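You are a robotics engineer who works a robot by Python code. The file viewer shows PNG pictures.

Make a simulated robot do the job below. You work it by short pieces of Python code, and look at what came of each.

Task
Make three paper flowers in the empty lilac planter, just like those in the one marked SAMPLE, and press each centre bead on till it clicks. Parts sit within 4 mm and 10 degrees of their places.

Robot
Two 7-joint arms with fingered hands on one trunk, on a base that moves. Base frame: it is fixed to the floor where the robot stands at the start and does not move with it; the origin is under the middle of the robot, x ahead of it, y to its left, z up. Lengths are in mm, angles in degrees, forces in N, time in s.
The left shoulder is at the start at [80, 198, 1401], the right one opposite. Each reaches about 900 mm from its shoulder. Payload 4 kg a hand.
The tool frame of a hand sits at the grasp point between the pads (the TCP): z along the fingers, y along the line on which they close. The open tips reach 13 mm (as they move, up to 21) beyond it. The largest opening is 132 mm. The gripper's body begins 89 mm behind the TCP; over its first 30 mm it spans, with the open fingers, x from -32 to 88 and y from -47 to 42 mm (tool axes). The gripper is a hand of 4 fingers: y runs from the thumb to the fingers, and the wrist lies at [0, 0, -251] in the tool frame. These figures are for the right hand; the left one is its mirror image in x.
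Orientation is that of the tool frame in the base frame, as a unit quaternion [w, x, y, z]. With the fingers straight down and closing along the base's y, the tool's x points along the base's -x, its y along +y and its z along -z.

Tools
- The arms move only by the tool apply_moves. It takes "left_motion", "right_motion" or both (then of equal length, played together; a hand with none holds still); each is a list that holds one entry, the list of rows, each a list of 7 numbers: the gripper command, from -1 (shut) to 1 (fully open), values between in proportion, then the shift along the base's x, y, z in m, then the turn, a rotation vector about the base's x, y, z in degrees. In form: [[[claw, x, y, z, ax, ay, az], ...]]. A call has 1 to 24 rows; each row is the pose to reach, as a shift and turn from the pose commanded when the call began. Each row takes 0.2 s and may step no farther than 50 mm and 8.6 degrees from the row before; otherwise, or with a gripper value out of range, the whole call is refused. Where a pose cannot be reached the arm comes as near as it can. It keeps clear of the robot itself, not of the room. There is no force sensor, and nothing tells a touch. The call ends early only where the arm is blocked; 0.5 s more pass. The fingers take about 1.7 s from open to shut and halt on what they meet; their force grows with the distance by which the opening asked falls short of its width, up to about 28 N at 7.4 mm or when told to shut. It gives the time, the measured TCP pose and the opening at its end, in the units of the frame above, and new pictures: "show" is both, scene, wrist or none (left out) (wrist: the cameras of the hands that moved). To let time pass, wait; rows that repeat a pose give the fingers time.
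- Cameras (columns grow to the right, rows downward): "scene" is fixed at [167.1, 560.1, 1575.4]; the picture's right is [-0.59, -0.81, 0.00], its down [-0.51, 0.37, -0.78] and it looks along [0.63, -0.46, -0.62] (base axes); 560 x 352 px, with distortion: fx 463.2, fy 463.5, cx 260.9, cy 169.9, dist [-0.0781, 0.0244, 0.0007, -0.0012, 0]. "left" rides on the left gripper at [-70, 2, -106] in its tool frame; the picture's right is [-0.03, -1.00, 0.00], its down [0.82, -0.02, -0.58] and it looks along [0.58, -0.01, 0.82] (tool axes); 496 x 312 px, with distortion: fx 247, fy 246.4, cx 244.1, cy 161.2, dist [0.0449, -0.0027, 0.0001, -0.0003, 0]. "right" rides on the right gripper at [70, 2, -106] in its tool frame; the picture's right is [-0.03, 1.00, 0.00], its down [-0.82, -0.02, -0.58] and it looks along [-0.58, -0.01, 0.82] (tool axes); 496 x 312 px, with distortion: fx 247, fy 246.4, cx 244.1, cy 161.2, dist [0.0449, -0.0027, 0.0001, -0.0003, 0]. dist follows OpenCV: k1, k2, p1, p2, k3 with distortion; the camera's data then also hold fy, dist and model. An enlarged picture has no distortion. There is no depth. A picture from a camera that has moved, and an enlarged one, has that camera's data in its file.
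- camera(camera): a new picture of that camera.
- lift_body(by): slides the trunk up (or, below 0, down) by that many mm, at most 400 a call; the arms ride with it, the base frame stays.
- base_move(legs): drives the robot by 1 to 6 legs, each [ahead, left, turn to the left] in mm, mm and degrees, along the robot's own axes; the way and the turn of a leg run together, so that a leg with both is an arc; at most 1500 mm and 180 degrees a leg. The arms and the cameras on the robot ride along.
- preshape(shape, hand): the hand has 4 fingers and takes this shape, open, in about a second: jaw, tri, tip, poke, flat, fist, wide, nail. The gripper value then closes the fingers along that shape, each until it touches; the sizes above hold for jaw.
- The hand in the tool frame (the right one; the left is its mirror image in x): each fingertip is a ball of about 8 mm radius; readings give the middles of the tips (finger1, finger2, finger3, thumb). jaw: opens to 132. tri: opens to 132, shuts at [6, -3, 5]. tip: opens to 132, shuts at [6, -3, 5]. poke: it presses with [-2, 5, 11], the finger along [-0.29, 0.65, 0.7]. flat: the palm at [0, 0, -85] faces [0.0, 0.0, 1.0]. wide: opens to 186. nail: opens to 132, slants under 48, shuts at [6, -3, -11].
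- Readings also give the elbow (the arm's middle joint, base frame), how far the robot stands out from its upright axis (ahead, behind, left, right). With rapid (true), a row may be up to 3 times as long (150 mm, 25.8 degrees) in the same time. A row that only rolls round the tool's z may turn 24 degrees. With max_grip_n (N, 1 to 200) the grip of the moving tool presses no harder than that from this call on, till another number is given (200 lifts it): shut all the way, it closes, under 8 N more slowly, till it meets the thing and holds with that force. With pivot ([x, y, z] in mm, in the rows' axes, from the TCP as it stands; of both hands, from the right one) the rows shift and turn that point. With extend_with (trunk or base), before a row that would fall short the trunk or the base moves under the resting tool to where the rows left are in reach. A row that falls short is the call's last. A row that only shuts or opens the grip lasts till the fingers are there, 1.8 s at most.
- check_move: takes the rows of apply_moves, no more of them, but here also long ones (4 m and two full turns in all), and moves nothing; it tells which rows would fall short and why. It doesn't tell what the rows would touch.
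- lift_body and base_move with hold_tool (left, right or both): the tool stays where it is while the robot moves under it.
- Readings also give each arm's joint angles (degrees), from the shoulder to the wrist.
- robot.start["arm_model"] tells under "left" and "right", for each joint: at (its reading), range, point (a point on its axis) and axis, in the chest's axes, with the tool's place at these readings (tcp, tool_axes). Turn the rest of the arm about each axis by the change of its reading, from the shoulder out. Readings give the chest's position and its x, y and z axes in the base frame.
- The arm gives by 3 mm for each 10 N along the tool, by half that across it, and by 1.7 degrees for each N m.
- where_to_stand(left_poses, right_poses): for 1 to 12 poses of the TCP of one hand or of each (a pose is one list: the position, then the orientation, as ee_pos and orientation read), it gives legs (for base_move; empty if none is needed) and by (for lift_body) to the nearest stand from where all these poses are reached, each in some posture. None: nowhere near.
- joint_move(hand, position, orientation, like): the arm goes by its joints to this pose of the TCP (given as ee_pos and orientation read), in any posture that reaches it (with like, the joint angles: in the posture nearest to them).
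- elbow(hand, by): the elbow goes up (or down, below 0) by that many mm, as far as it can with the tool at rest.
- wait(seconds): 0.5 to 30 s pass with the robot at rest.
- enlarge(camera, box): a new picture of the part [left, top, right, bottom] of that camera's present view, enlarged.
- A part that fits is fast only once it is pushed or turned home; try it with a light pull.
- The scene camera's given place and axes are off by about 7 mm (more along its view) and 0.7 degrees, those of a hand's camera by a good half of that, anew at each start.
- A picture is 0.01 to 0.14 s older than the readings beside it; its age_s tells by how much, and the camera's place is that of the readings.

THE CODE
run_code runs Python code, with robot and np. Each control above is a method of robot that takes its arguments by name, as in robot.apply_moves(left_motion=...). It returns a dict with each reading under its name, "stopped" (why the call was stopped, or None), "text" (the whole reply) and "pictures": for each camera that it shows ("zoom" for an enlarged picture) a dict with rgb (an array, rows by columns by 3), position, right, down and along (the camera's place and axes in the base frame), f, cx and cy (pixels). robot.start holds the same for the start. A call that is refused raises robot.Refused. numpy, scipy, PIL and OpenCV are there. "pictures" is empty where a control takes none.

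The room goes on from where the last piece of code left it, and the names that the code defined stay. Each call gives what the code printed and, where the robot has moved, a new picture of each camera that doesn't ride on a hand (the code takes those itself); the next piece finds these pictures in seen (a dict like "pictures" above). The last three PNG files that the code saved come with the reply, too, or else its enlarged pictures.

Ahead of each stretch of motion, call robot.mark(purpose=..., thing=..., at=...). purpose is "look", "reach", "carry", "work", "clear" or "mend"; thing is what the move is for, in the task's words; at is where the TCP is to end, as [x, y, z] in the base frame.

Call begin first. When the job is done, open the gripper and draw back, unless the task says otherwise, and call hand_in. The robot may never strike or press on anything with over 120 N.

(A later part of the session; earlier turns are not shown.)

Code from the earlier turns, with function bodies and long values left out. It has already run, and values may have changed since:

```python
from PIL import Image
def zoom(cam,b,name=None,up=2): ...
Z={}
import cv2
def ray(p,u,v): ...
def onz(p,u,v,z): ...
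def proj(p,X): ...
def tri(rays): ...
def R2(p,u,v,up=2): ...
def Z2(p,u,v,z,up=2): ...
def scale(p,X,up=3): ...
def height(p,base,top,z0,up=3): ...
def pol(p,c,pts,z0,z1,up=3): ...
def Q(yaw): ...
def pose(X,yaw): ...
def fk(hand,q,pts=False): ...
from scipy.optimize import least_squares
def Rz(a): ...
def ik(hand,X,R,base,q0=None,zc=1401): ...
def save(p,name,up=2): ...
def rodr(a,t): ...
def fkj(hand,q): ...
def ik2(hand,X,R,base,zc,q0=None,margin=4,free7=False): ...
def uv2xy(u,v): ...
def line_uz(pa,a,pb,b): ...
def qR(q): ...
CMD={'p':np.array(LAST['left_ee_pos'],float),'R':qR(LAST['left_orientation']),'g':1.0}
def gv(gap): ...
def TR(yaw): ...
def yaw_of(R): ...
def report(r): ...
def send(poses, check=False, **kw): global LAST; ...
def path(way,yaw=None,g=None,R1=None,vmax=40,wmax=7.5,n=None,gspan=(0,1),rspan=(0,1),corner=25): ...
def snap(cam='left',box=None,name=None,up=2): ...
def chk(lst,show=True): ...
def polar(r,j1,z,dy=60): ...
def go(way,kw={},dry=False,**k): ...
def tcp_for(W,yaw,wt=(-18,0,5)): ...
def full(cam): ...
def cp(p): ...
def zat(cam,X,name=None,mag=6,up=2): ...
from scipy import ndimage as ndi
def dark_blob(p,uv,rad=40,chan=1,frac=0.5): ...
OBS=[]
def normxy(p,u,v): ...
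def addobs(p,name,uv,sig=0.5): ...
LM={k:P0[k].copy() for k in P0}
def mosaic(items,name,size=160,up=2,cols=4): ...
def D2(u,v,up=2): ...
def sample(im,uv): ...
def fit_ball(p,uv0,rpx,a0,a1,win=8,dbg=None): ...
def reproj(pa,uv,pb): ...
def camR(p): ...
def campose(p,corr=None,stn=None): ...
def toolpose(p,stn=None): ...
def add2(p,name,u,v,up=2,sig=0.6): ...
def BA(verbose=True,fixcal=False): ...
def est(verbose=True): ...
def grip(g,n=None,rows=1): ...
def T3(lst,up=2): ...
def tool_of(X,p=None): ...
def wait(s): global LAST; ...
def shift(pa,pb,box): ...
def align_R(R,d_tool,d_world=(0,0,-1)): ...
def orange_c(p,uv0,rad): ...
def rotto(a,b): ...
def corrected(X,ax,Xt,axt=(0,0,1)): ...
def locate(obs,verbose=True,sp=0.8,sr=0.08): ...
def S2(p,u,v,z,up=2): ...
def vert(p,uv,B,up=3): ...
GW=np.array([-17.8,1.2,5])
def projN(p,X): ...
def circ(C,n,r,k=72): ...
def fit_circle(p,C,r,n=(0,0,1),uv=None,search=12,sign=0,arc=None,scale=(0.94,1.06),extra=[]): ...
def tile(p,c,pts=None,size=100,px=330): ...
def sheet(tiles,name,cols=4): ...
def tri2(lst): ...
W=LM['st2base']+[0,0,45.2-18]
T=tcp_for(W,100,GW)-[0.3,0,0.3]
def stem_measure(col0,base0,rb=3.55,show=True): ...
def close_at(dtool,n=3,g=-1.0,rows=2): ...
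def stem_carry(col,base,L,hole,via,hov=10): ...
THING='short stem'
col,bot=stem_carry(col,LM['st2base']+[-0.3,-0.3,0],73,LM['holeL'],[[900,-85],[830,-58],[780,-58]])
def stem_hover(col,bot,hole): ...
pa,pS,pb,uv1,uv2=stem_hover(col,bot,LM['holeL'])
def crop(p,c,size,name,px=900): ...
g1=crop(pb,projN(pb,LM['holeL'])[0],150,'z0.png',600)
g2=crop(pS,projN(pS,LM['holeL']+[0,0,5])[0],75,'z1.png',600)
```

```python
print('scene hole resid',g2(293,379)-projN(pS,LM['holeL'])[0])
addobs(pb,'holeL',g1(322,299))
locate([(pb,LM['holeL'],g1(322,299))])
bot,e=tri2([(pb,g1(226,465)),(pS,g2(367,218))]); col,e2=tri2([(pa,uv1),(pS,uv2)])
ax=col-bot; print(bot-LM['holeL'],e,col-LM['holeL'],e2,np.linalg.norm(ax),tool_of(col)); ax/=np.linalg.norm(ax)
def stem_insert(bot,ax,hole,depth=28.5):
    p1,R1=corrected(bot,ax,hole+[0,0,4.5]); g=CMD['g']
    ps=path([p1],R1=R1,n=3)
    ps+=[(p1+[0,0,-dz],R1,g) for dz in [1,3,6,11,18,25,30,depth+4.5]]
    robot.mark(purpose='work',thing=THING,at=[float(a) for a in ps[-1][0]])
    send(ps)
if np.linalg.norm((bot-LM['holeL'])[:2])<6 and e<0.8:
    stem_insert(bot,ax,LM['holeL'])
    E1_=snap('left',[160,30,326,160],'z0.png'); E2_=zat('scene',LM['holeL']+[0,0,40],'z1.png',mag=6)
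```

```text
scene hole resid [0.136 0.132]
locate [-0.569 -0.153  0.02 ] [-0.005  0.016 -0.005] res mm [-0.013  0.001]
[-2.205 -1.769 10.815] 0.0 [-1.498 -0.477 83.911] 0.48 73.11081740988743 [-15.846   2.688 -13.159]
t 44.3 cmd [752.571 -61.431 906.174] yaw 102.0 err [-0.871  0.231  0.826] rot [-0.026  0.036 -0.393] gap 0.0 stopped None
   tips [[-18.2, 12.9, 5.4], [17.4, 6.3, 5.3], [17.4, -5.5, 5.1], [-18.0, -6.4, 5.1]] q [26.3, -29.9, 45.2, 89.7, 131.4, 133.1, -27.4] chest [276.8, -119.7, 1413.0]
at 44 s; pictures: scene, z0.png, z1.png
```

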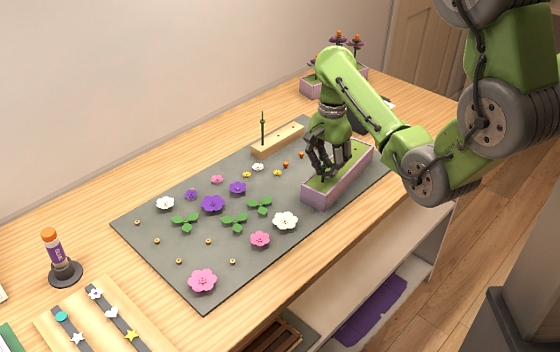

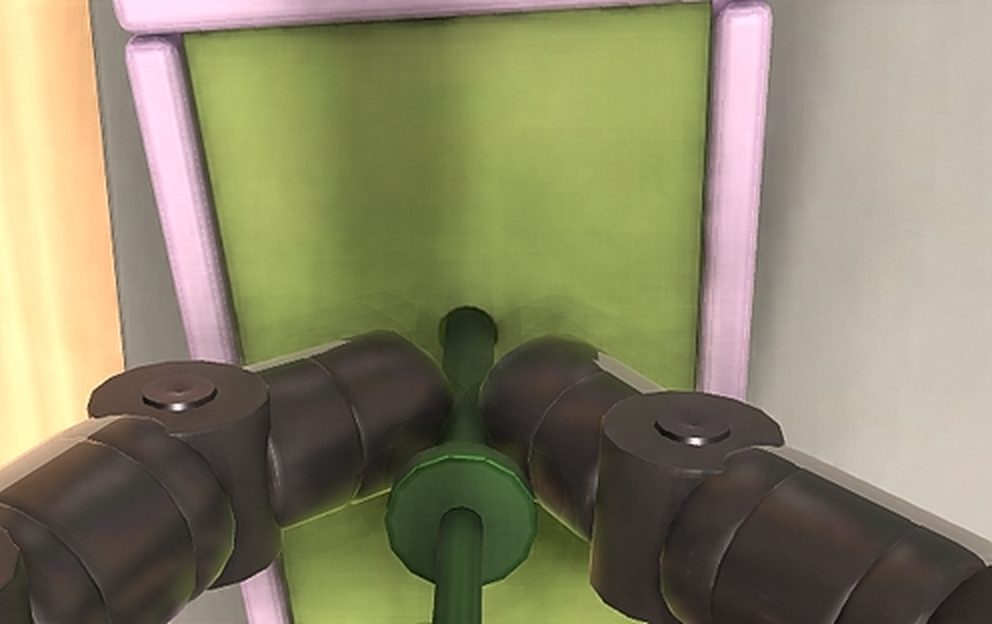

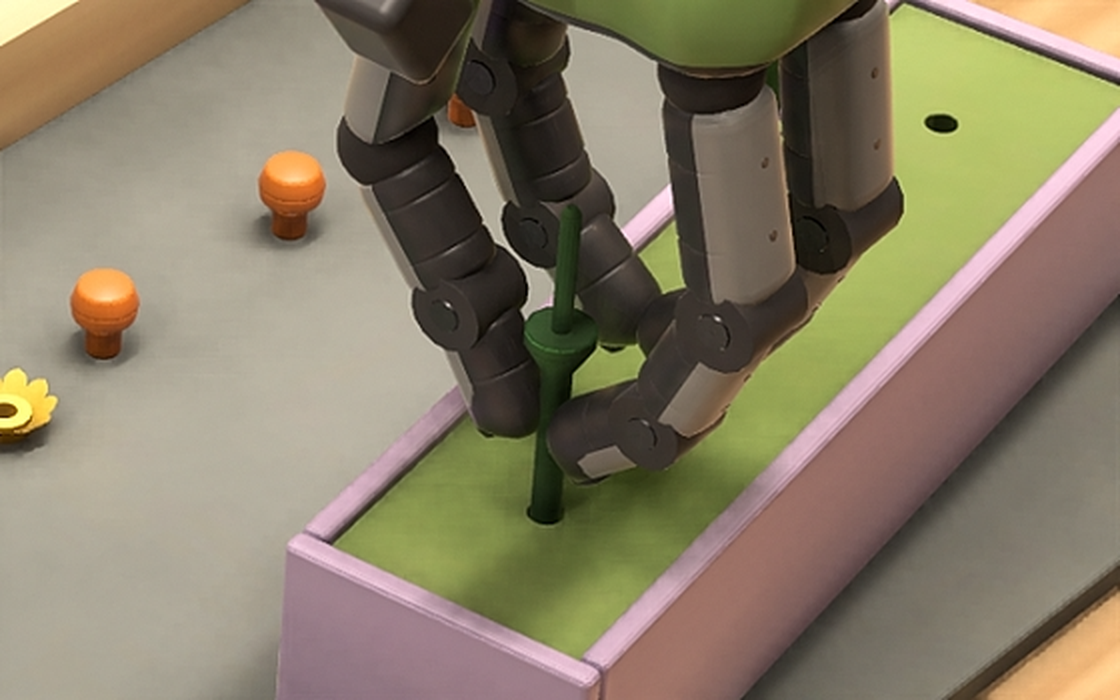

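```python
locate([(E1_,LM['holeL'],D2(469,334))])
col,e=T3([(E1_,461,521),(E2_,561,328)]); print(col-LM['holeL'],e)
assert abs(col[2]-LM['holeL'][2]-45.3)<1.5
def release(gap=26,rows=2): 
    return [(CMD['p'].copy(),CMD['R'].copy(),gv(gap))]*rows
THING='short stem'
p0=CMD['p'].copy()
robot.mark(purpose='clear',thing=THING,at=[float(p0[0]),float(p0[1]),975.])
send(release()+[(p0+[0,0,dz],CMD['R'],gv(26)) for dz in [8,30,55,70]])
F1=zat('left',LM['holeL']+[0,0,55],'z1.png',mag=4); F1s=zat('scene',LM['holeL']+[0,0,55])
THING='medium stem'
W=LM['st1base']+[0,0,75.1-18]
T=tcp_for(W,100,GW)-[0.3,0.3,0.]
robot.mark(purpose='reach',thing=THING,at=[float(a) for a in T])
go([[800,-58,990],T+[-15,0,76],T+[0,0,60],T],yaw=100,vmax=36,corner=12)
col,pa,pS=stem_measure(LM['st1base']+[0,0,75.1],LM['st1base'])
est();
```

```text
locate [-0.519  0.512 -0.227] [ 0.014  0.012 -0.004] res mm [-0.008 -0.014]
[ 0.223  0.722 45.915] [0.065 0.065]
t 47.0 cmd [752.571 -61.431 976.174] yaw 102.0 err [ 0.329 -0.069  0.826] rot [-0.026  0.036 -0.393] gap 25.2 stopped None
   tips [[-18.3, 21.4, 5.2], [18.2, 21.1, 4.6], [18.9, -20.8, 5.3], [-18.0, -20.1, 5.3]] q [26.3, -36.3, 61.5, 88.2, 118.8, 149.9, -39.9] chest [276.7, -119.7, 1412.9]
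t 49.6 cmd [974.112 -56.189 918.6  ] yaw 100.0 err [ 0.988  1.689 -0.1  ] rot [ 0.06   0.249 -0.022] gap 25.2 stopped None
   tips [[-18.3, 21.4, 5.2], [18.2, 21.1, 4.6], [18.9, -20.8, 5.3], [-18.0, -20.1, 5.3]] q [31.0, 21.7, 25.9, 49.2, 139.4, 119.6, -25.4] chest [279.0, -120.2, 1413.2]
col [970.156 -38.659 931.77 ] 0.35 scales 1.02 1.005 tool [-17.181   1.612 -13.389]
est-cmd [ 0.548  0.893 -0.246] [ 0.04   0.184 -0.083]
at 50 s; pictures: scene, z1.png, m.png, z0.png
```

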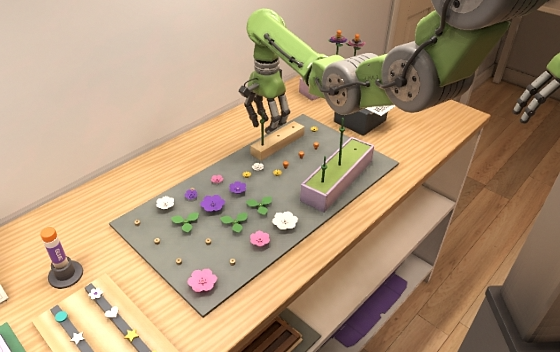

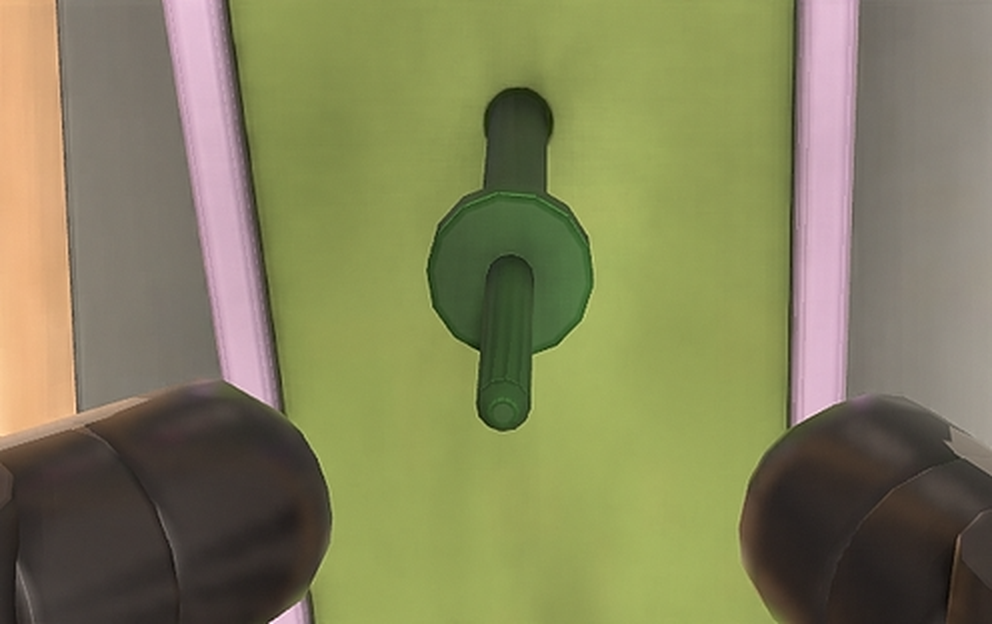

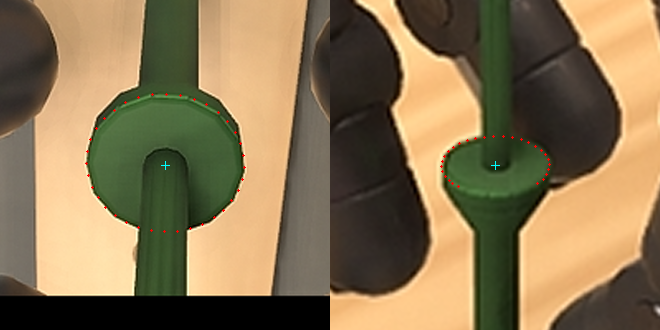

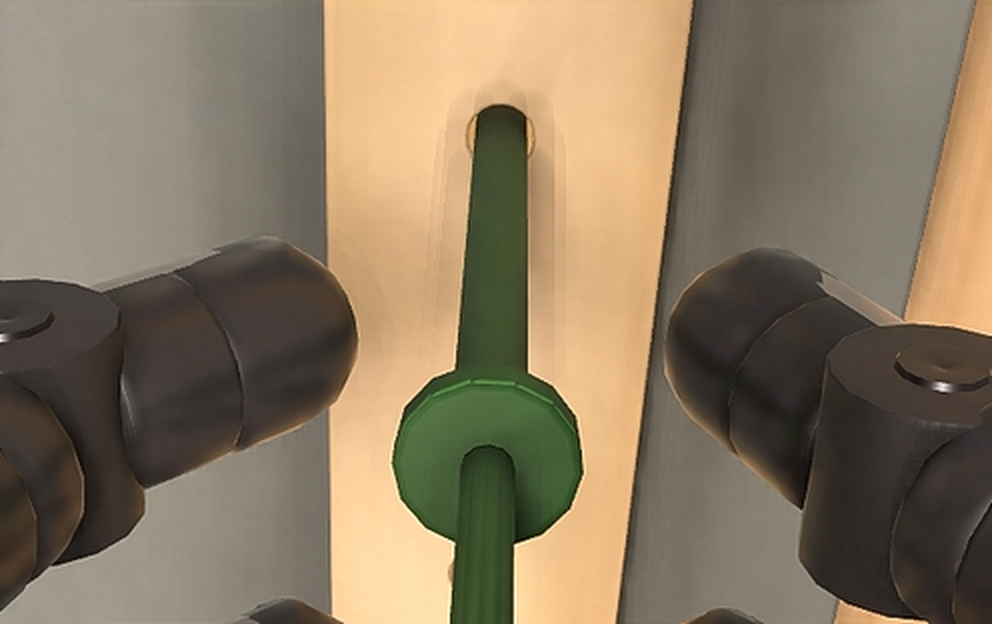

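```python
close_at([0.7,0.0,0],rows=1)
col,pa,pS=stem_measure(col,LM['st1base'])
c=tool_of(col); assert abs(c[0]+18)<2.5
col,bot=stem_carry(col,LM['st1base']+[-0.2,0,0],103,LM['holeR'],[[880,-170],[830,-212]])
pa,pS,pb,uv1,uv2=stem_hover(col,bot,LM['holeR'])
g1=crop(pb,projN(pb,LM['holeR'])[0],150,'z0.png',600); g2=crop(pS,projN(pS,LM['holeR']+[0,0,5])[0],75,'z1.png',600)
```

```text
t 51.8 cmd [974.234 -56.878 918.6  ] yaw 100.0 err [-0.134  0.078 -1.5  ] rot [-0.014  0.161 -0.022] gap 0.0 stopped None
   tips [[-17.5, 9.8, 4.7], [18.4, 5.3, 4.8], [18.0, -6.6, 5.6], [-18.2, -7.5, 5.1]] q [30.9, 21.4, 26.0, 49.5, 139.3, 119.6, -25.3] chest [278.9, -120.2, 1413.2]
col [970.511 -40.823 931.188] 0.7 scales 0.995 1.025 tool [-16.638   0.869 -13.979]
ax [ 0.008 -0.03   1.   ] T [ 794.598 -216.235  976.105]
t 56.0 cmd [ 794.598 -216.235  976.105] yaw 102.0 err [ 0.602 -0.965  0.895] rot [-0.093  0.172 -0.308] gap 0.0 stopped None
   tips [[-17.5, 9.8, 4.7], [18.4, 5.3, 4.8], [18.0, -6.6, 5.6], [-18.2, -7.5, 5.1]] q [5.4, -11.7, 49.1, 76.8, 121.3, 148.0, -17.1] chest [276.6, -119.7, 1412.4]
est-cmd [ 1.018 -0.756  0.368] [-0.06  -0.068 -0.446]
at 56 s; pictures: scene, m.png, z0.png, z1.png
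```

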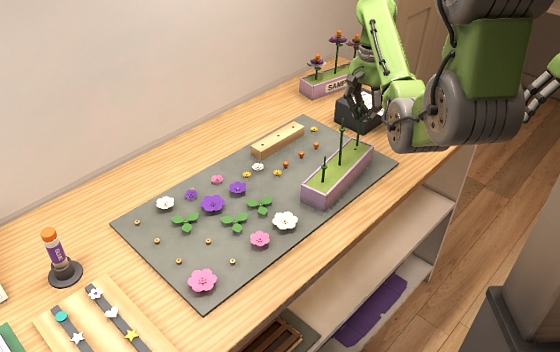

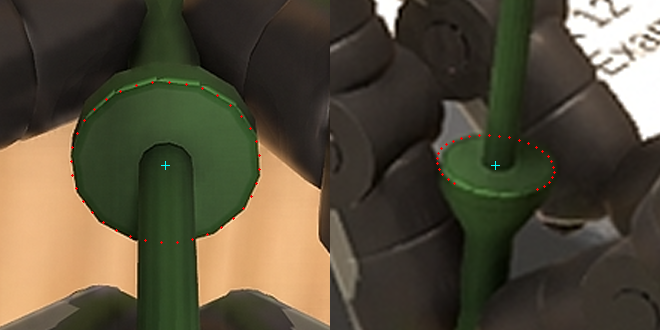

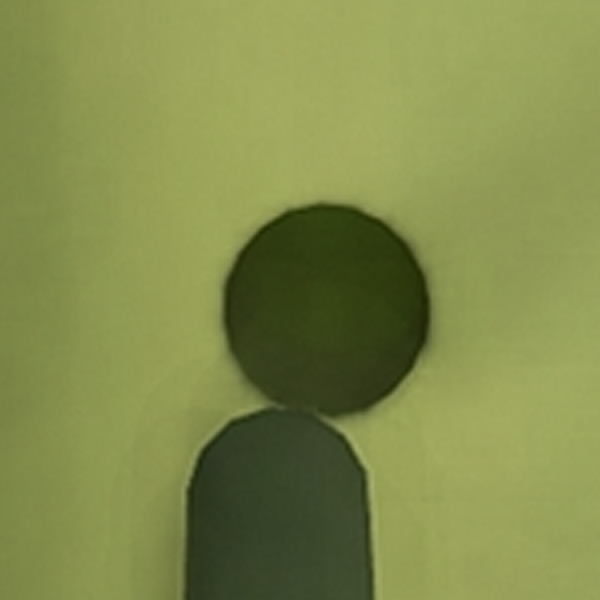

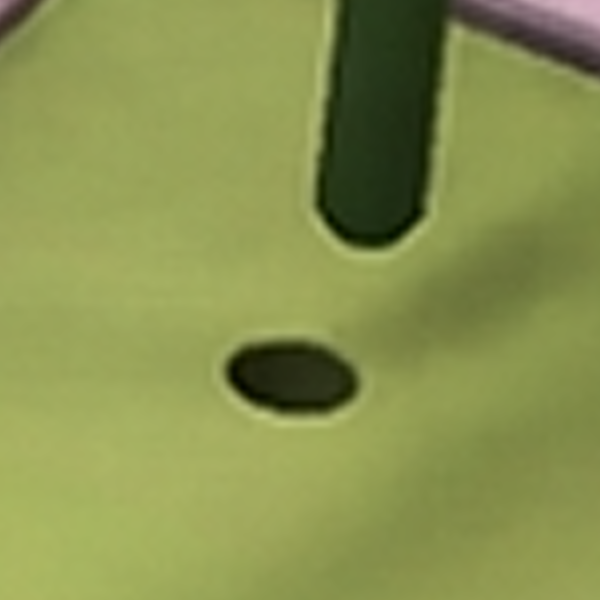

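```python
addobs(pb,'holeR',g1(327,310))
locate([(pb,LM['holeR'],g1(327,310))])
bot,e=tri2([(pb,g1(278,498)),(pS,g2(372,203))]); col,e2=tri2([(pa,uv1),(pS,uv2)])
ax=col-bot; print(bot-LM['holeR'],e,col-LM['holeR'],e2,np.linalg.norm(ax),tool_of(col)); ax/=np.linalg.norm(ax)
if np.linalg.norm((bot-LM['holeR'])[:2])<6 and e<0.8:
    stem_insert(bot,ax,LM['holeR'],depth=29)
    E1_=snap('left',[160,30,326,160],'z0.png'); E2_=zat('scene',LM['holeR']+[0,0,50],'z1.png',mag=6)
```

```text
locate [-0.83   0.079 -0.064] [ 0.003  0.027 -0.007] res mm [-0.016 -0.005]
[-0.937 -3.329 10.528] 0.3 [  0.298  -0.197 114.066] 0.51 103.59236453289049 [-16.951   0.443 -15.082]
t 58.6 cmd [ 794.479 -215.583  936.191] yaw 102.0 err [0.121 0.383 1.609] rot [-0.124  0.223 -0.539] gap 0.0 stopped None
   tips [[-17.5, 9.8, 4.7], [18.4, 5.3, 4.8], [18.0, -6.6, 5.6], [-18.2, -7.5, 5.1]] q [4.4, -9.4, 40.6, 78.0, 126.3, 139.0, -9.9] chest [276.5, -119.6, 1412.5]
at 59 s; pictures: scene, z0.png, z1.png
```

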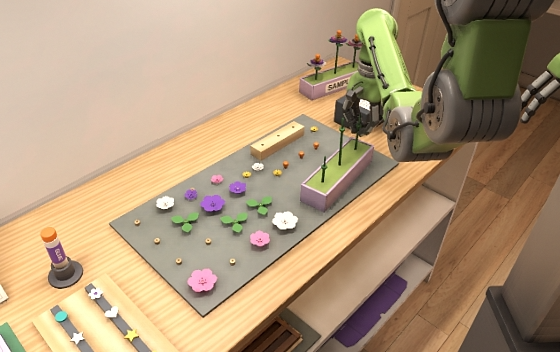

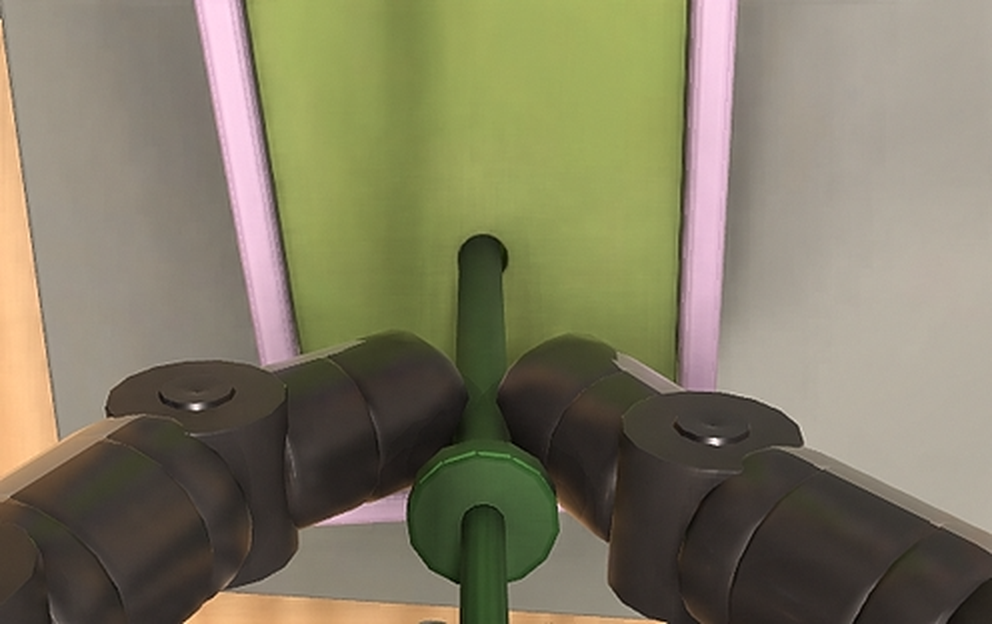

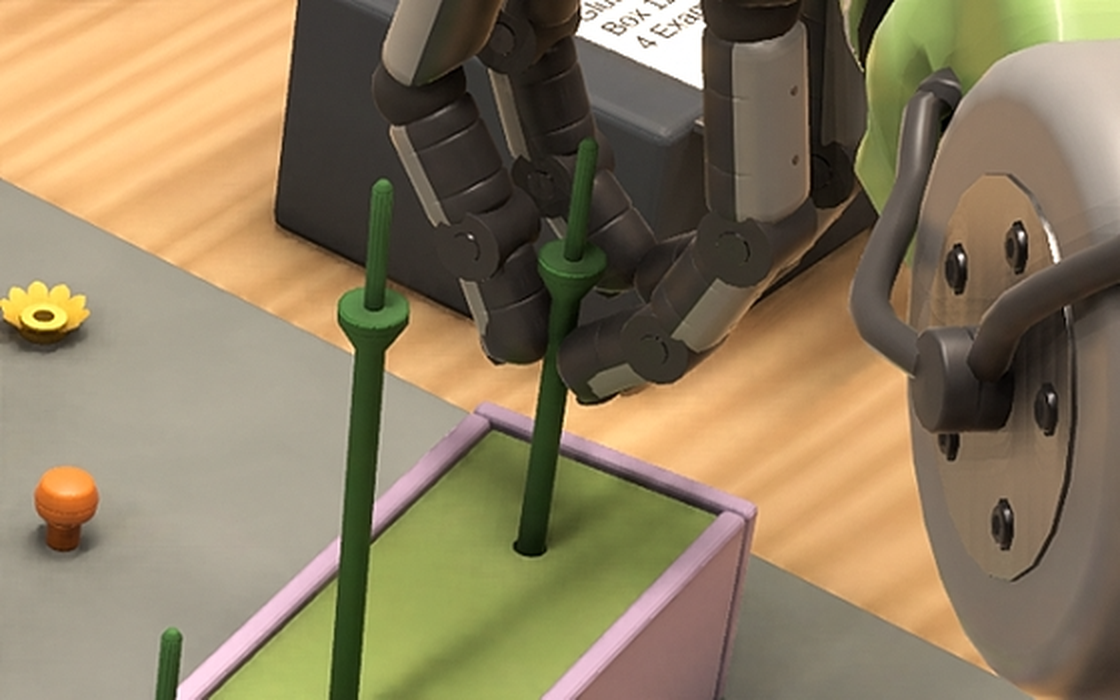

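```python
locate([(E1_,LM['holeR'],D2(483,259))])
col,e=T3([(E1_,484,516),(E2_,573,258)]); print(col-LM['holeR'],e)
assert abs(col[2]-LM['holeR'][2]-75.3)<1.5
p0=CMD['p'].copy()
robot.mark(purpose='clear',thing='medium stem',at=[float(p0[0]),float(p0[1]),1005.])
send(release()+[(p0+[0,0,dz],CMD['R'],gv(26)) for dz in [8,30,55,70]])
F2=zat('left',LM['holeR']+[0,0,75],'z1.png',mag=4); F2s=zat('scene',LM['holeR']+[0,0,75])
THING='leaf'
LEAFT=np.array([-39.,1.0,3.0])
T=tcp_for(LM['leaf'],98.5,LEAFT)
robot.mark(purpose='reach',thing=THING,at=[float(a) for a in T])
go([[855,-200,1006],[850,-60,960],T+[4,-8,55],T+[0,0,32]],yaw=98.5,g=gv(34),vmax=38,corner=22)
G1=zat('left',LM['leaf'],'z0.png',mag=2.5,up=3); G2=zat('scene',LM['leaf'],'z1.png',mag=6,up=3)
```

```text
locate [-0.698  0.121 -0.09 ] [ 0.004  0.019 -0.006] res mm [-0.013 -0.006]
[-0.976  1.415 75.399] [0.281 0.281]
t 61.3 cmd [ 794.479 -215.583 1006.191] yaw 102.0 err [-0.979  0.483  0.009] rot [-0.124  0.223 -0.539] gap 25.3 stopped None
   tips [[-18.1, 21.4, 5.3], [18.0, 21.2, 5.0], [18.1, -21.3, 5.2], [-18.2, -20.8, 4.7]] q [4.3, -14.3, 58.1, 72.8, 112.9, 155.7, -23.3] chest [276.5, -119.6, 1412.4]
t 64.4 cmd [810.994  52.436 873.181] yaw 98.5 err [0.006 0.064 0.719] rot [-0.323 -0.024 -0.063] gap 33.2 stopped None
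   tips [[-17.7, 25.1, 4.7], [18.2, 25.3, 5.7], [18.0, -24.5, 5.1], [-18.3, -25.4, 4.7]] q [46.3, -16.6, 39.7, 76.3, 137.3, 123.5, -44.5] chest [278.2, -119.7, 1412.9]
at 64 s; pictures: scene, z0.png, z1.png
```

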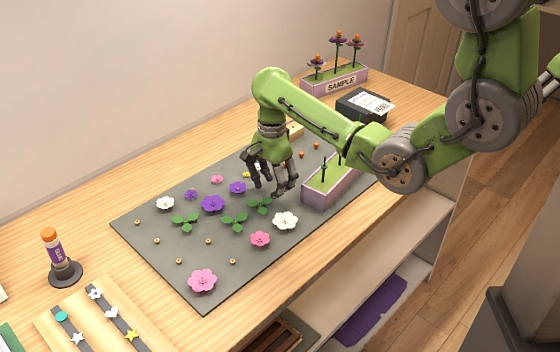

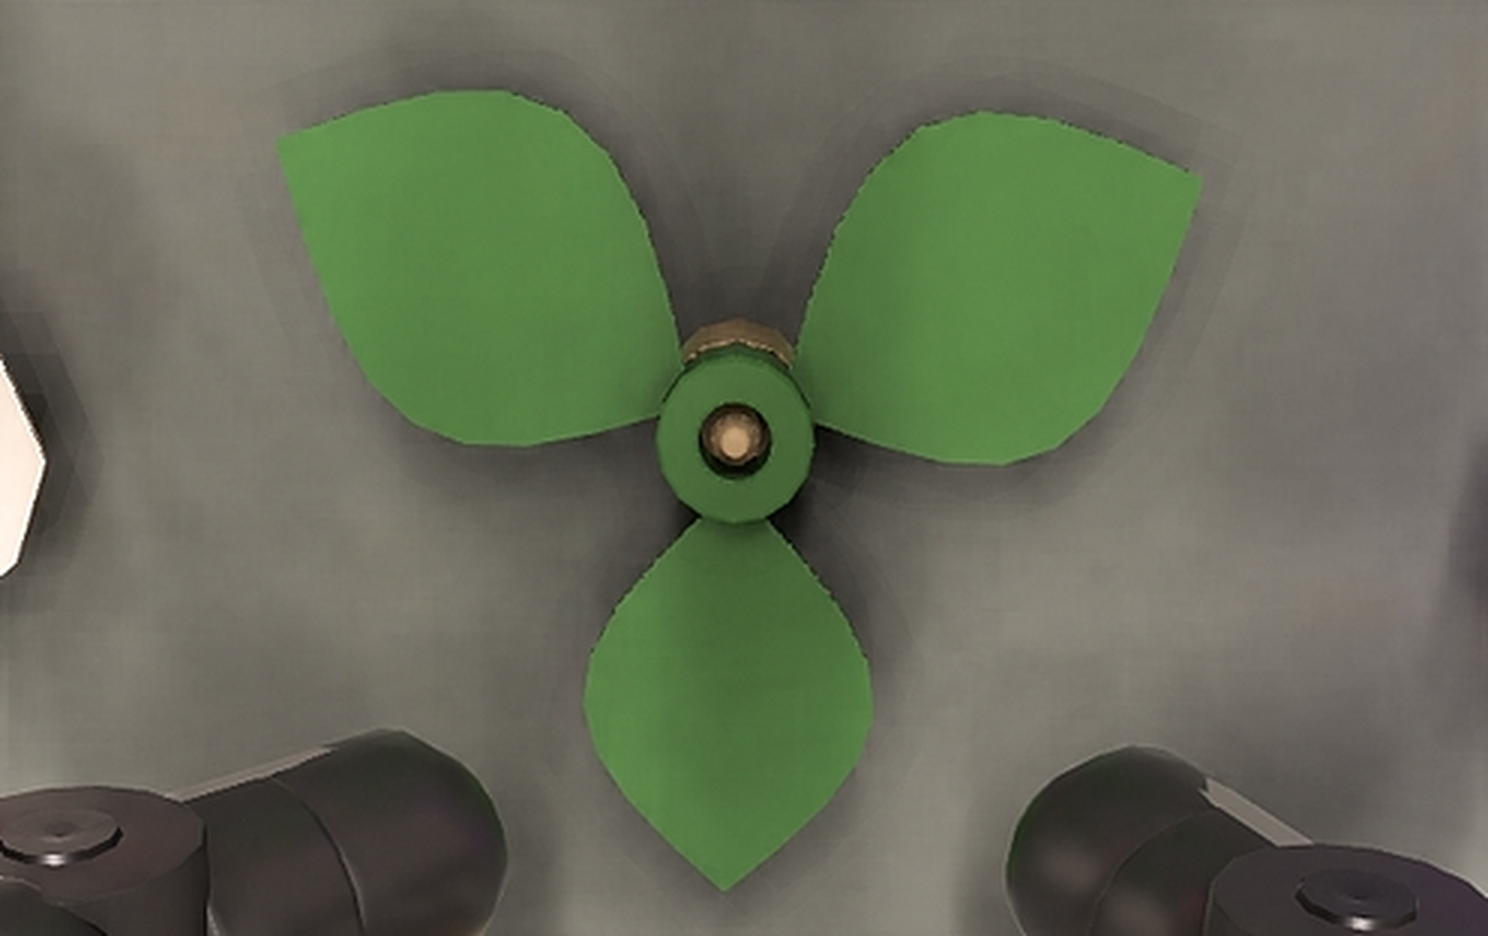

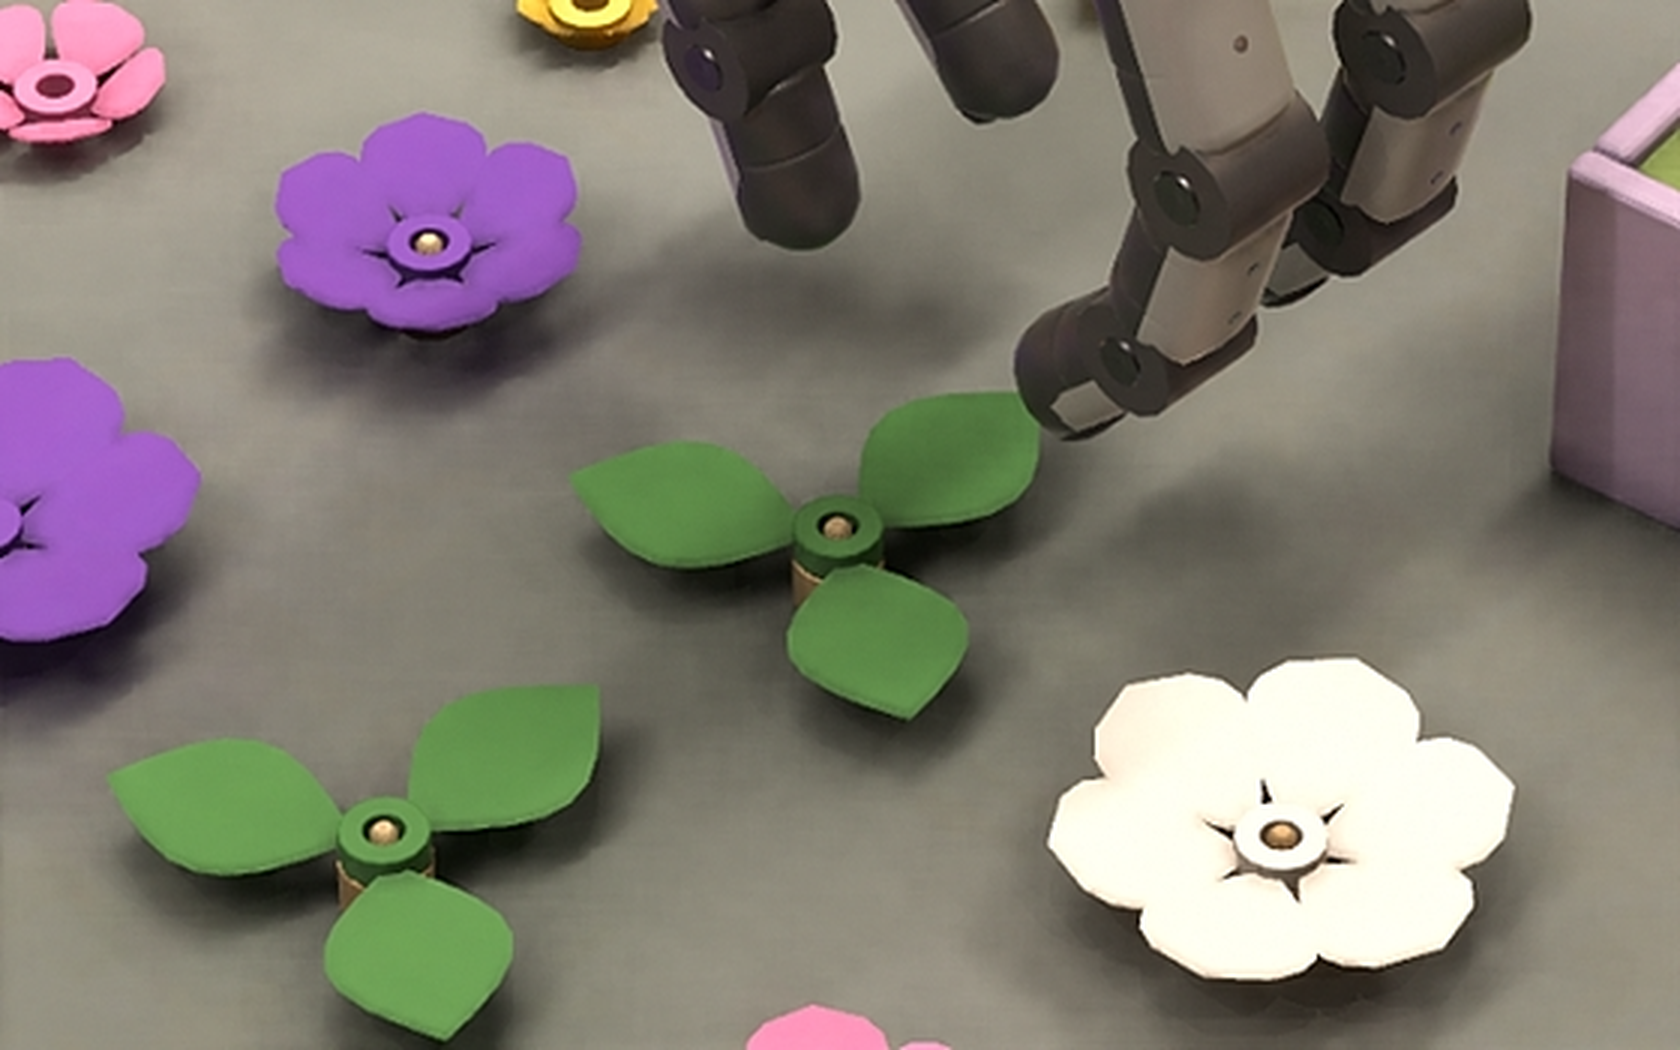

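```python
OBS[:]=[o for o in OBS if o['name']!='leaf']
add2(G1,'leaf',735,440,3); add2(G2,'leaf',837,526,3); add2(Z['r2'],'leaf',634,298,sig=0.8)
add2(G1,'leaf_t1',278,143,3); add2(G2,'leaf_t1',908,718,3); add2(G1,'leaf_t2',1201,178,3); add2(G2,'leaf_t2',570,478,3)
LM['leaf_t1']=LM['leaf']+[-34,13,0]; LM['leaf_t2']=LM['leaf']+[29,23,0]
BA()
H=LM['leaf']
def rel(X): d=X-H; return round(np.hypot(d[0],d[1]),1),round(np.degrees(np.arctan2(d[1],d[0])),1),round(d[2],1)
print(rel(LM['leaf_t1']),rel(LM['leaf_t2']))
for a,b in [((508,91),(788,645)),((415,424),(968,635)),((985,111),(668,567)),((1055,447),(700,441))]:
    X,e=T3([(G1,*a),(G2,*b)],3); print(rel(X),e)
for z in [0,-1.5]:
    print([rel(S2(G1,u,v,H[2]+z,3)) for u,v in [(725,891),(585,700),(873,712)]])
est();
```

```text
scene [3.282 1.726 8.798] [-0.043  0.319  0.518] sd [2.825 3.201 2.197] [0.157 0.146 0.094]
left [ 0.996 -0.059 -3.693] [-0.137  0.152  0.017] sd [0.329 0.351 0.544] [0.121 0.108 0.084]
right [-3.785  3.845  2.55 ] [-0.402 -0.016  0.028] sd [1.684 1.803 1.515] [0.176 0.169 0.118]
('left', 2) [ 0.154  0.222 -0.529] [ 0.013 -0.017 -0.004]
('left', 11) [0.021 0.101 0.102] [ 0.002 -0.004 -0.006]
('left', 15) [ 0.113  0.248 -0.1  ] [ 0.014 -0.005  0.017]
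('left', 18) [-0.21  -0.567  0.14 ] [-0.016  0.006 -0.003]
('left', 23) [-0.438  0.011 -0.025] [ 0.001  0.014 -0.004]
('left', 26) [ 0.071  0.36  -0.167] [ 0.009 -0.002 -0.003]
b3 [ 901.761 -169.08   840.751] [0.369 0.398 0.677]
holeL [746.033 -46.041 877.411] [0.257 0.273 0.65 ]
holeM [ 768.399 -122.847  877.504] [0.219 0.235 0.638]
holeR [ 790.743 -199.512  877.681] [0.256 0.281 0.644]
leaf [803.661  90.252 839.499] [0.431 0.437 0.826]
leaf_t1 [770.391 103.67  839.119] [0.415 0.442 0.806]
leaf_t2 [832.153 112.224 838.843] [0.531 0.449 0.953]
pm [880.528 101.001 839.947] [1.03  0.637 1.057]
ps [946.541 118.72  831.632] [1.416 0.776 1.259]
st3col [ 983.677 -154.217  962.902] [0.365 0.437 0.726]
st3tip [ 983.143 -153.625  991.297] [0.363 0.457 0.715]
wl [726.061  80.141 840.28 ] [0.891 0.634 1.052]
ws [924.852   8.754 831.888] [1.117 0.634 1.052]
y1 [917.379  49.16  831.918] [1.103 0.638 1.065]
y2 [877.097 -17.062 832.024] [0.989 0.575 0.974]
y3 [ 969.929 -223.593  832.458] [0.467 0.573 0.845]
rms 0.3285367183964613
(np.float64(35.9), np.float64(158.0), np.float64(-0.4)) (np.float64(36.0), np.float64(37.6), np.float64(-0.7))
(np.float64(26.7), np.float64(131.4), np.float64(4.0)) [0.558 0.558]
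(np.float64(23.7), np.float64(-171.5), np.float64(-3.2)) [0.232 0.232]
(np.float64(24.3), np.float64(59.9), np.float64(-4.7)) [2.431 2.431]
(np.float64(23.8), np.float64(9.7), np.float64(-0.2)) [0.633 0.633]
[(np.float64(36.2), np.float64(-82.1), np.float64(0.0)), (np.float64(23.0), np.float64(-111.8), np.float64(0.0)), (np.float64(23.2), np.float64(-52.6), np.float64(0.0))]
[(np.float64(36.9), np.float64(-82.1), np.float64(-1.5)), (np.float64(23.6), np.float64(-111.4), np.float64(-1.5)), (np.float64(23.7), np.float64(-53.1), np.float64(-1.5))]
est-cmd [0.316 0.319 0.112] [-0.269 -0.029 -0.205]
at 64 s; pictures: none, as the robot has not moved
```

```python
def colmask(p,kind):
    im=p['rgb'].astype(float); r,g,b=im[:,:,0],im[:,:,1],im[:,:,2]; s=r+g+b+20
    if kind=='green': return (g-np.maximum(r,b))/s
    if kind=='purple': return (b-g)/s
    if kind=='pink': return (r-g)/s*0.6+(b-g)/s*0.6
    if kind=='yellow': return (np.minimum(r,g)-b)/s
    if kind=='orange': return (r-g)/s
    if kind=='white': return np.minimum(np.minimum(r,g),b)/255
def blob(p,kind,thr,uv,rad=None):
    m=ndi.gaussian_filter(colmask(p,kind),0.6)>thr
    if rad: 
        yy,xx=np.mgrid[:m.shape[0],:m.shape[1]]; m&=(xx-uv[0])**2+(yy-uv[1])**2<rad**2
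    m=ndi.binary_fill_holes(m); lab,n=ndi.label(m)
    d,idx=ndi.distance_transform_edt(lab==0,return_indices=True); v,u=int(round(uv[1])),int(round(uv[0]))
    return lab==lab[idx[0][v,u],idx[1][v,u]]
def outline(m):
    c=max(cv2.findContours(m.astype(np.uint8),cv2.RETR_EXTERNAL,cv2.CHAIN_APPROX_NONE)[0],key=len)[:,0,:].astype(float); return c
def sdf(m): return np.where(m,0.5-ndi.distance_transform_edt(m),ndi.distance_transform_edt(~m)-0.5)
def rays(p,uv):
    o,R=campose(p); d=np.c_[(uv-[p['cx'],p['cy']])/p['f'],np.ones(len(uv))]@R.T; return o,d
m1=blob(G1,'green',0.06,D2(735,500,3)); c1=outline(m1); m2=blob(Z['c'],'green',0.05,D2(800,265,3)); S_=sdf(m2)
o,d=rays(G1,c1)
def leafpts(x):
    z=np.full(len(d),H[2]-2)
    for _ in range(4):
        P=o+d*((z-o[2])/d[:,2])[:,None]; q=P-H; r=np.hypot(q[:,0],q[:,1]); a=(np.degrees(np.arctan2(q[:,1],q[:,0]))-37.8+60)%120-60
        s=r*np.cos(np.radians(a)); l=r*np.sin(np.radians(a)); u=(s-6)/30
        z=H[2]+x[0]+x[1]*u+x[2]*u*u+x[3]*(l/11.4)**2
    return P,s,l,r
def f(x):
    P,s,l,r=leafpts(x); uv=projN(Z['c'],P); return (ndi.map_coordinates(S_,[uv[:,1],uv[:,0]],order=1)+0.3)*(r>9)
sol=least_squares(f,[-4,2,2,0.5],loss='soft_l1'); print(sol.x,np.abs(sol.fun).mean())
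P,s,l,r=leafpts(sol.x); k=np.abs(l)>11; print(s[k].mean(),np.abs(l[k]).max(),(P[k,2]-H[2]).mean())
print([ (round(a,0),round(np.abs(l[np.abs(s-a)<0.5]).mean(),1)) for a in range(8,36,2)])
```

```text
[-2.705 -0.285  2.327  0.832] 0.7348351055170237
20.164619715419207 11.740910130074889 -1.4914146570958395
[(8, np.float64(4.6)), (10, np.float64(6.3)), (12, np.float64(8.1)), (14, np.float64(9.4)), (16, np.float64(10.5)), (18, np.float64(11.2)), (20, np.float64(11.5)), (22, np.float64(11.2)), (24, np.float64(10.7)), (26, np.float64(9.6)), (28, np.float64(8.3)), (30, np.float64(6.6)), (32, np.float64(4.6)), (34, np.float64(2.5))]
at 64 s; pictures: none, as the robot has not moved
```

```python
def goto_tool(X,yaw,wt,R=None,**k):
    """bring tool point wt to world point X, allowing for the present tracking error"""
    t,Rr=est(False); dR=Rr@CMD['R'].T
    Rt=TR(yaw) if R is None else R
    T=np.array(X)-Rt@np.array(wt,float)-(t-CMD['p'])
    return T,dR.T@Rt
LEAFT=np.array([-38.1,0.8,3.5])
T,R1=goto_tool(H,97.9,LEAFT)
ps=path([T+[0,0,12],T],R1=R1,vmax=12,corner=4)
send(ps+[(T,R1,-1.0)],max_grip_n=3)
G3=zat('left',LM['leaf']+[2,-10,0],'z0.png',mag=2.5,up=2); G4=zat('scene',LM['leaf'],'z1.png',mag=6,up=2)
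```

```text
t 66.9 cmd [809.375  52.304 842.887] yaw 98.1 err [-1.175  0.896  0.313] rot [-0.033  0.069 -0.24 ] gap 9.6 stopped None
   tips [[-18.1, 17.2, 6.7], [17.4, 6.7, 6.3], [18.1, -8.1, 6.0], [-18.4, -16.7, 6.0]] q [45.9, -14.9, 35.1, 74.7, 140.9, 116.5, -40.7] chest [278.2, -119.6, 1412.9]
at 67 s; pictures: scene, z0.png, z1.png
```

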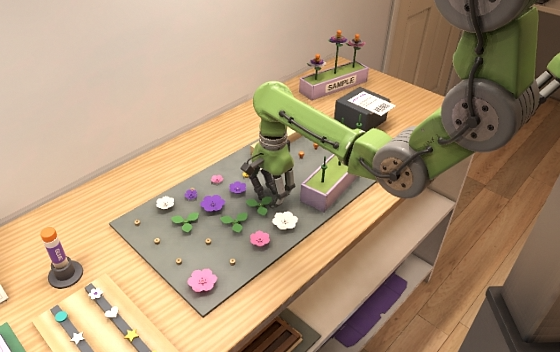

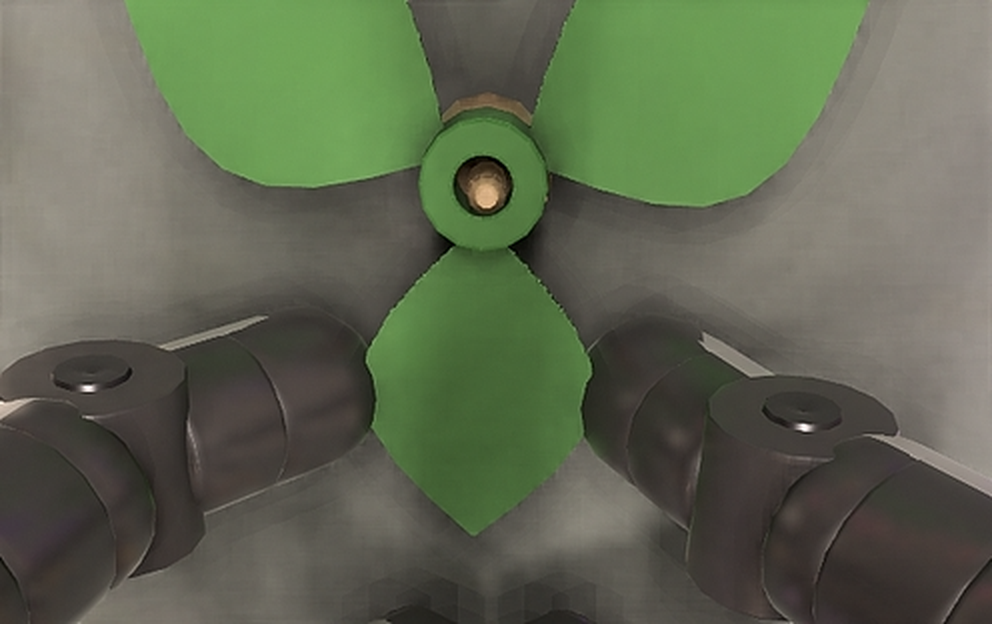

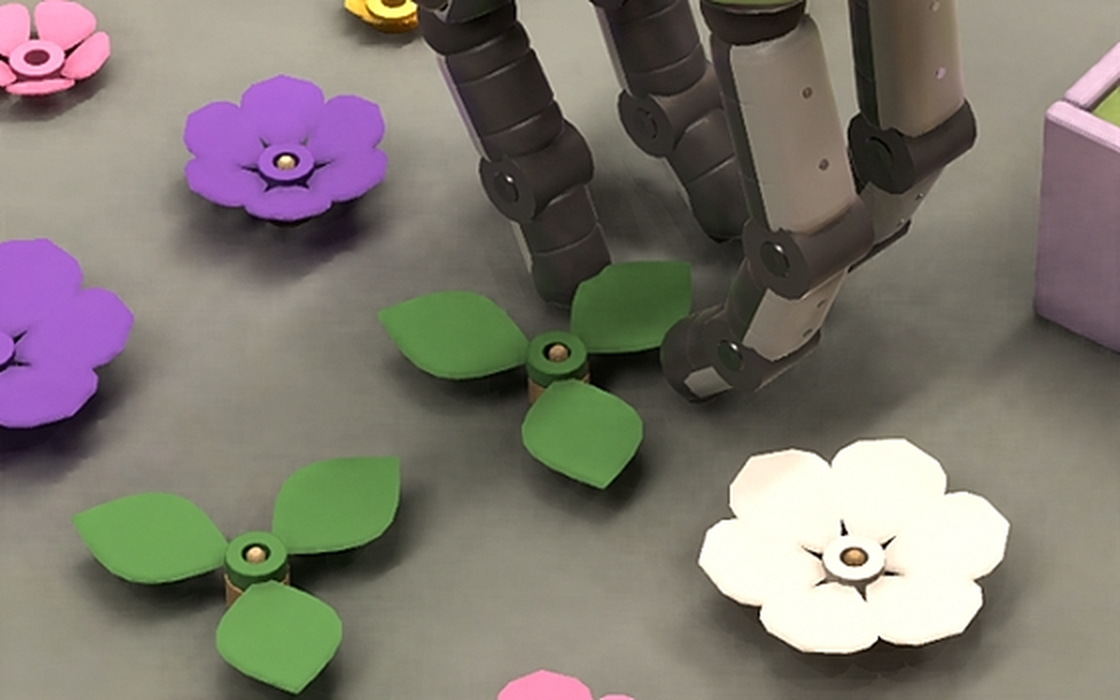

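```python
robot.mark(purpose='carry',thing='leaf',at=[757,-83,930])
p0=CMD['p'].copy()
send([(p0+[0,0,dz],CMD['R'],-1.0) for dz in [2,6,12,20,26]])
G5=zat('left',LM['leaf']+[2,-10,26],'z0.png',mag=2.5,up=2); G6=zat('scene',LM['leaf']+[0,0,20],'z1.png',mag=6,up=2)
```

```text
t 68.4 cmd [809.375  52.304 868.887] yaw 98.1 err [ 1.025  1.796 -0.087] rot [-0.033  0.069 -0.24 ] gap 0.0 stopped None
   tips [[-18.1, 7.3, 6.0], [18.8, 5.8, 5.7], [17.7, -7.2, 6.2], [-17.7, -6.0, 5.3]] q [45.9, -16.6, 38.9, 76.4, 137.6, 122.3, -44.0] chest [278.2, -119.6, 1412.9]
at 68 s; pictures: scene, z0.png, z1.png
```

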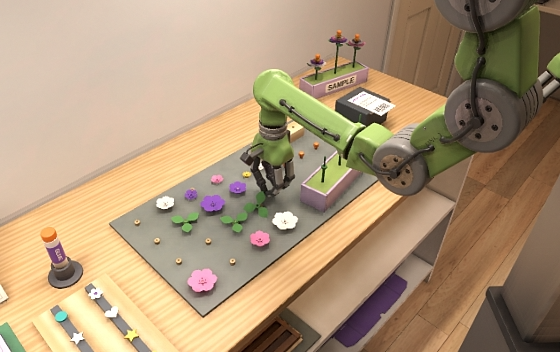

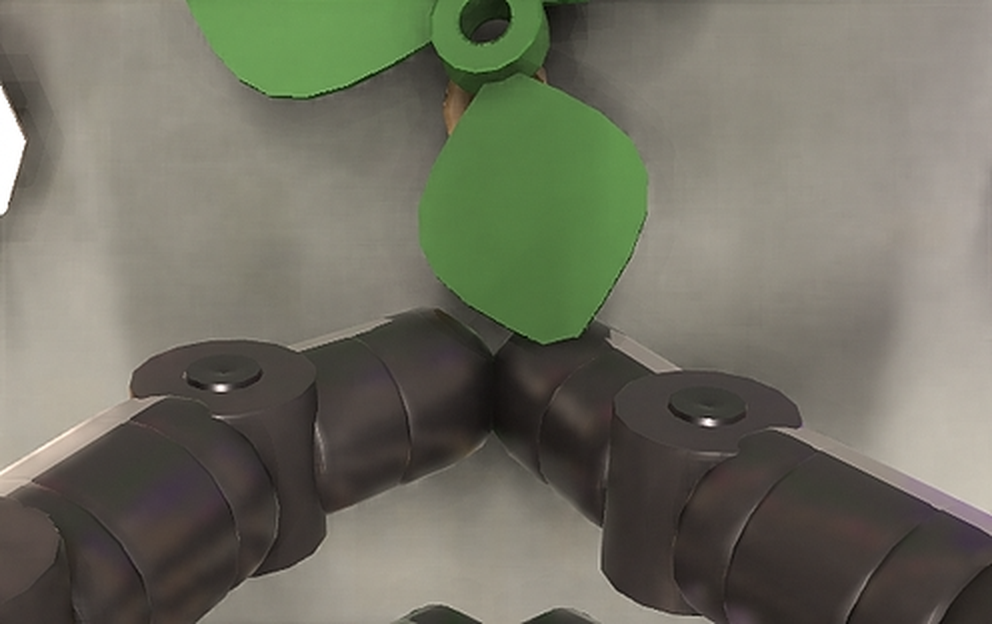

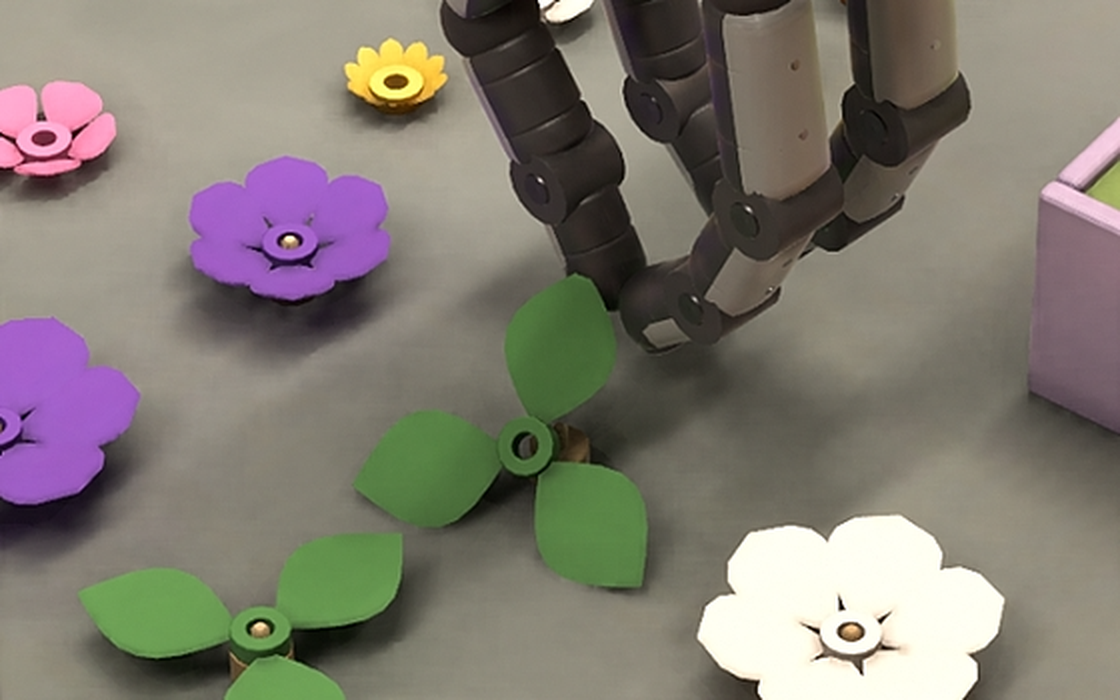

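```python
G7=snap('left',[150,0,350,130],'z0.png',3); G8=zat('scene',LM['leaf']+[0,5,5],'z1.png',mag=6,up=3)
est();
```

```text
est-cmd [ 0.99   0.486 -0.262] [-0.046 -0.11  -0.349]
at 68 s; pictures: z0.png, z1.png
```

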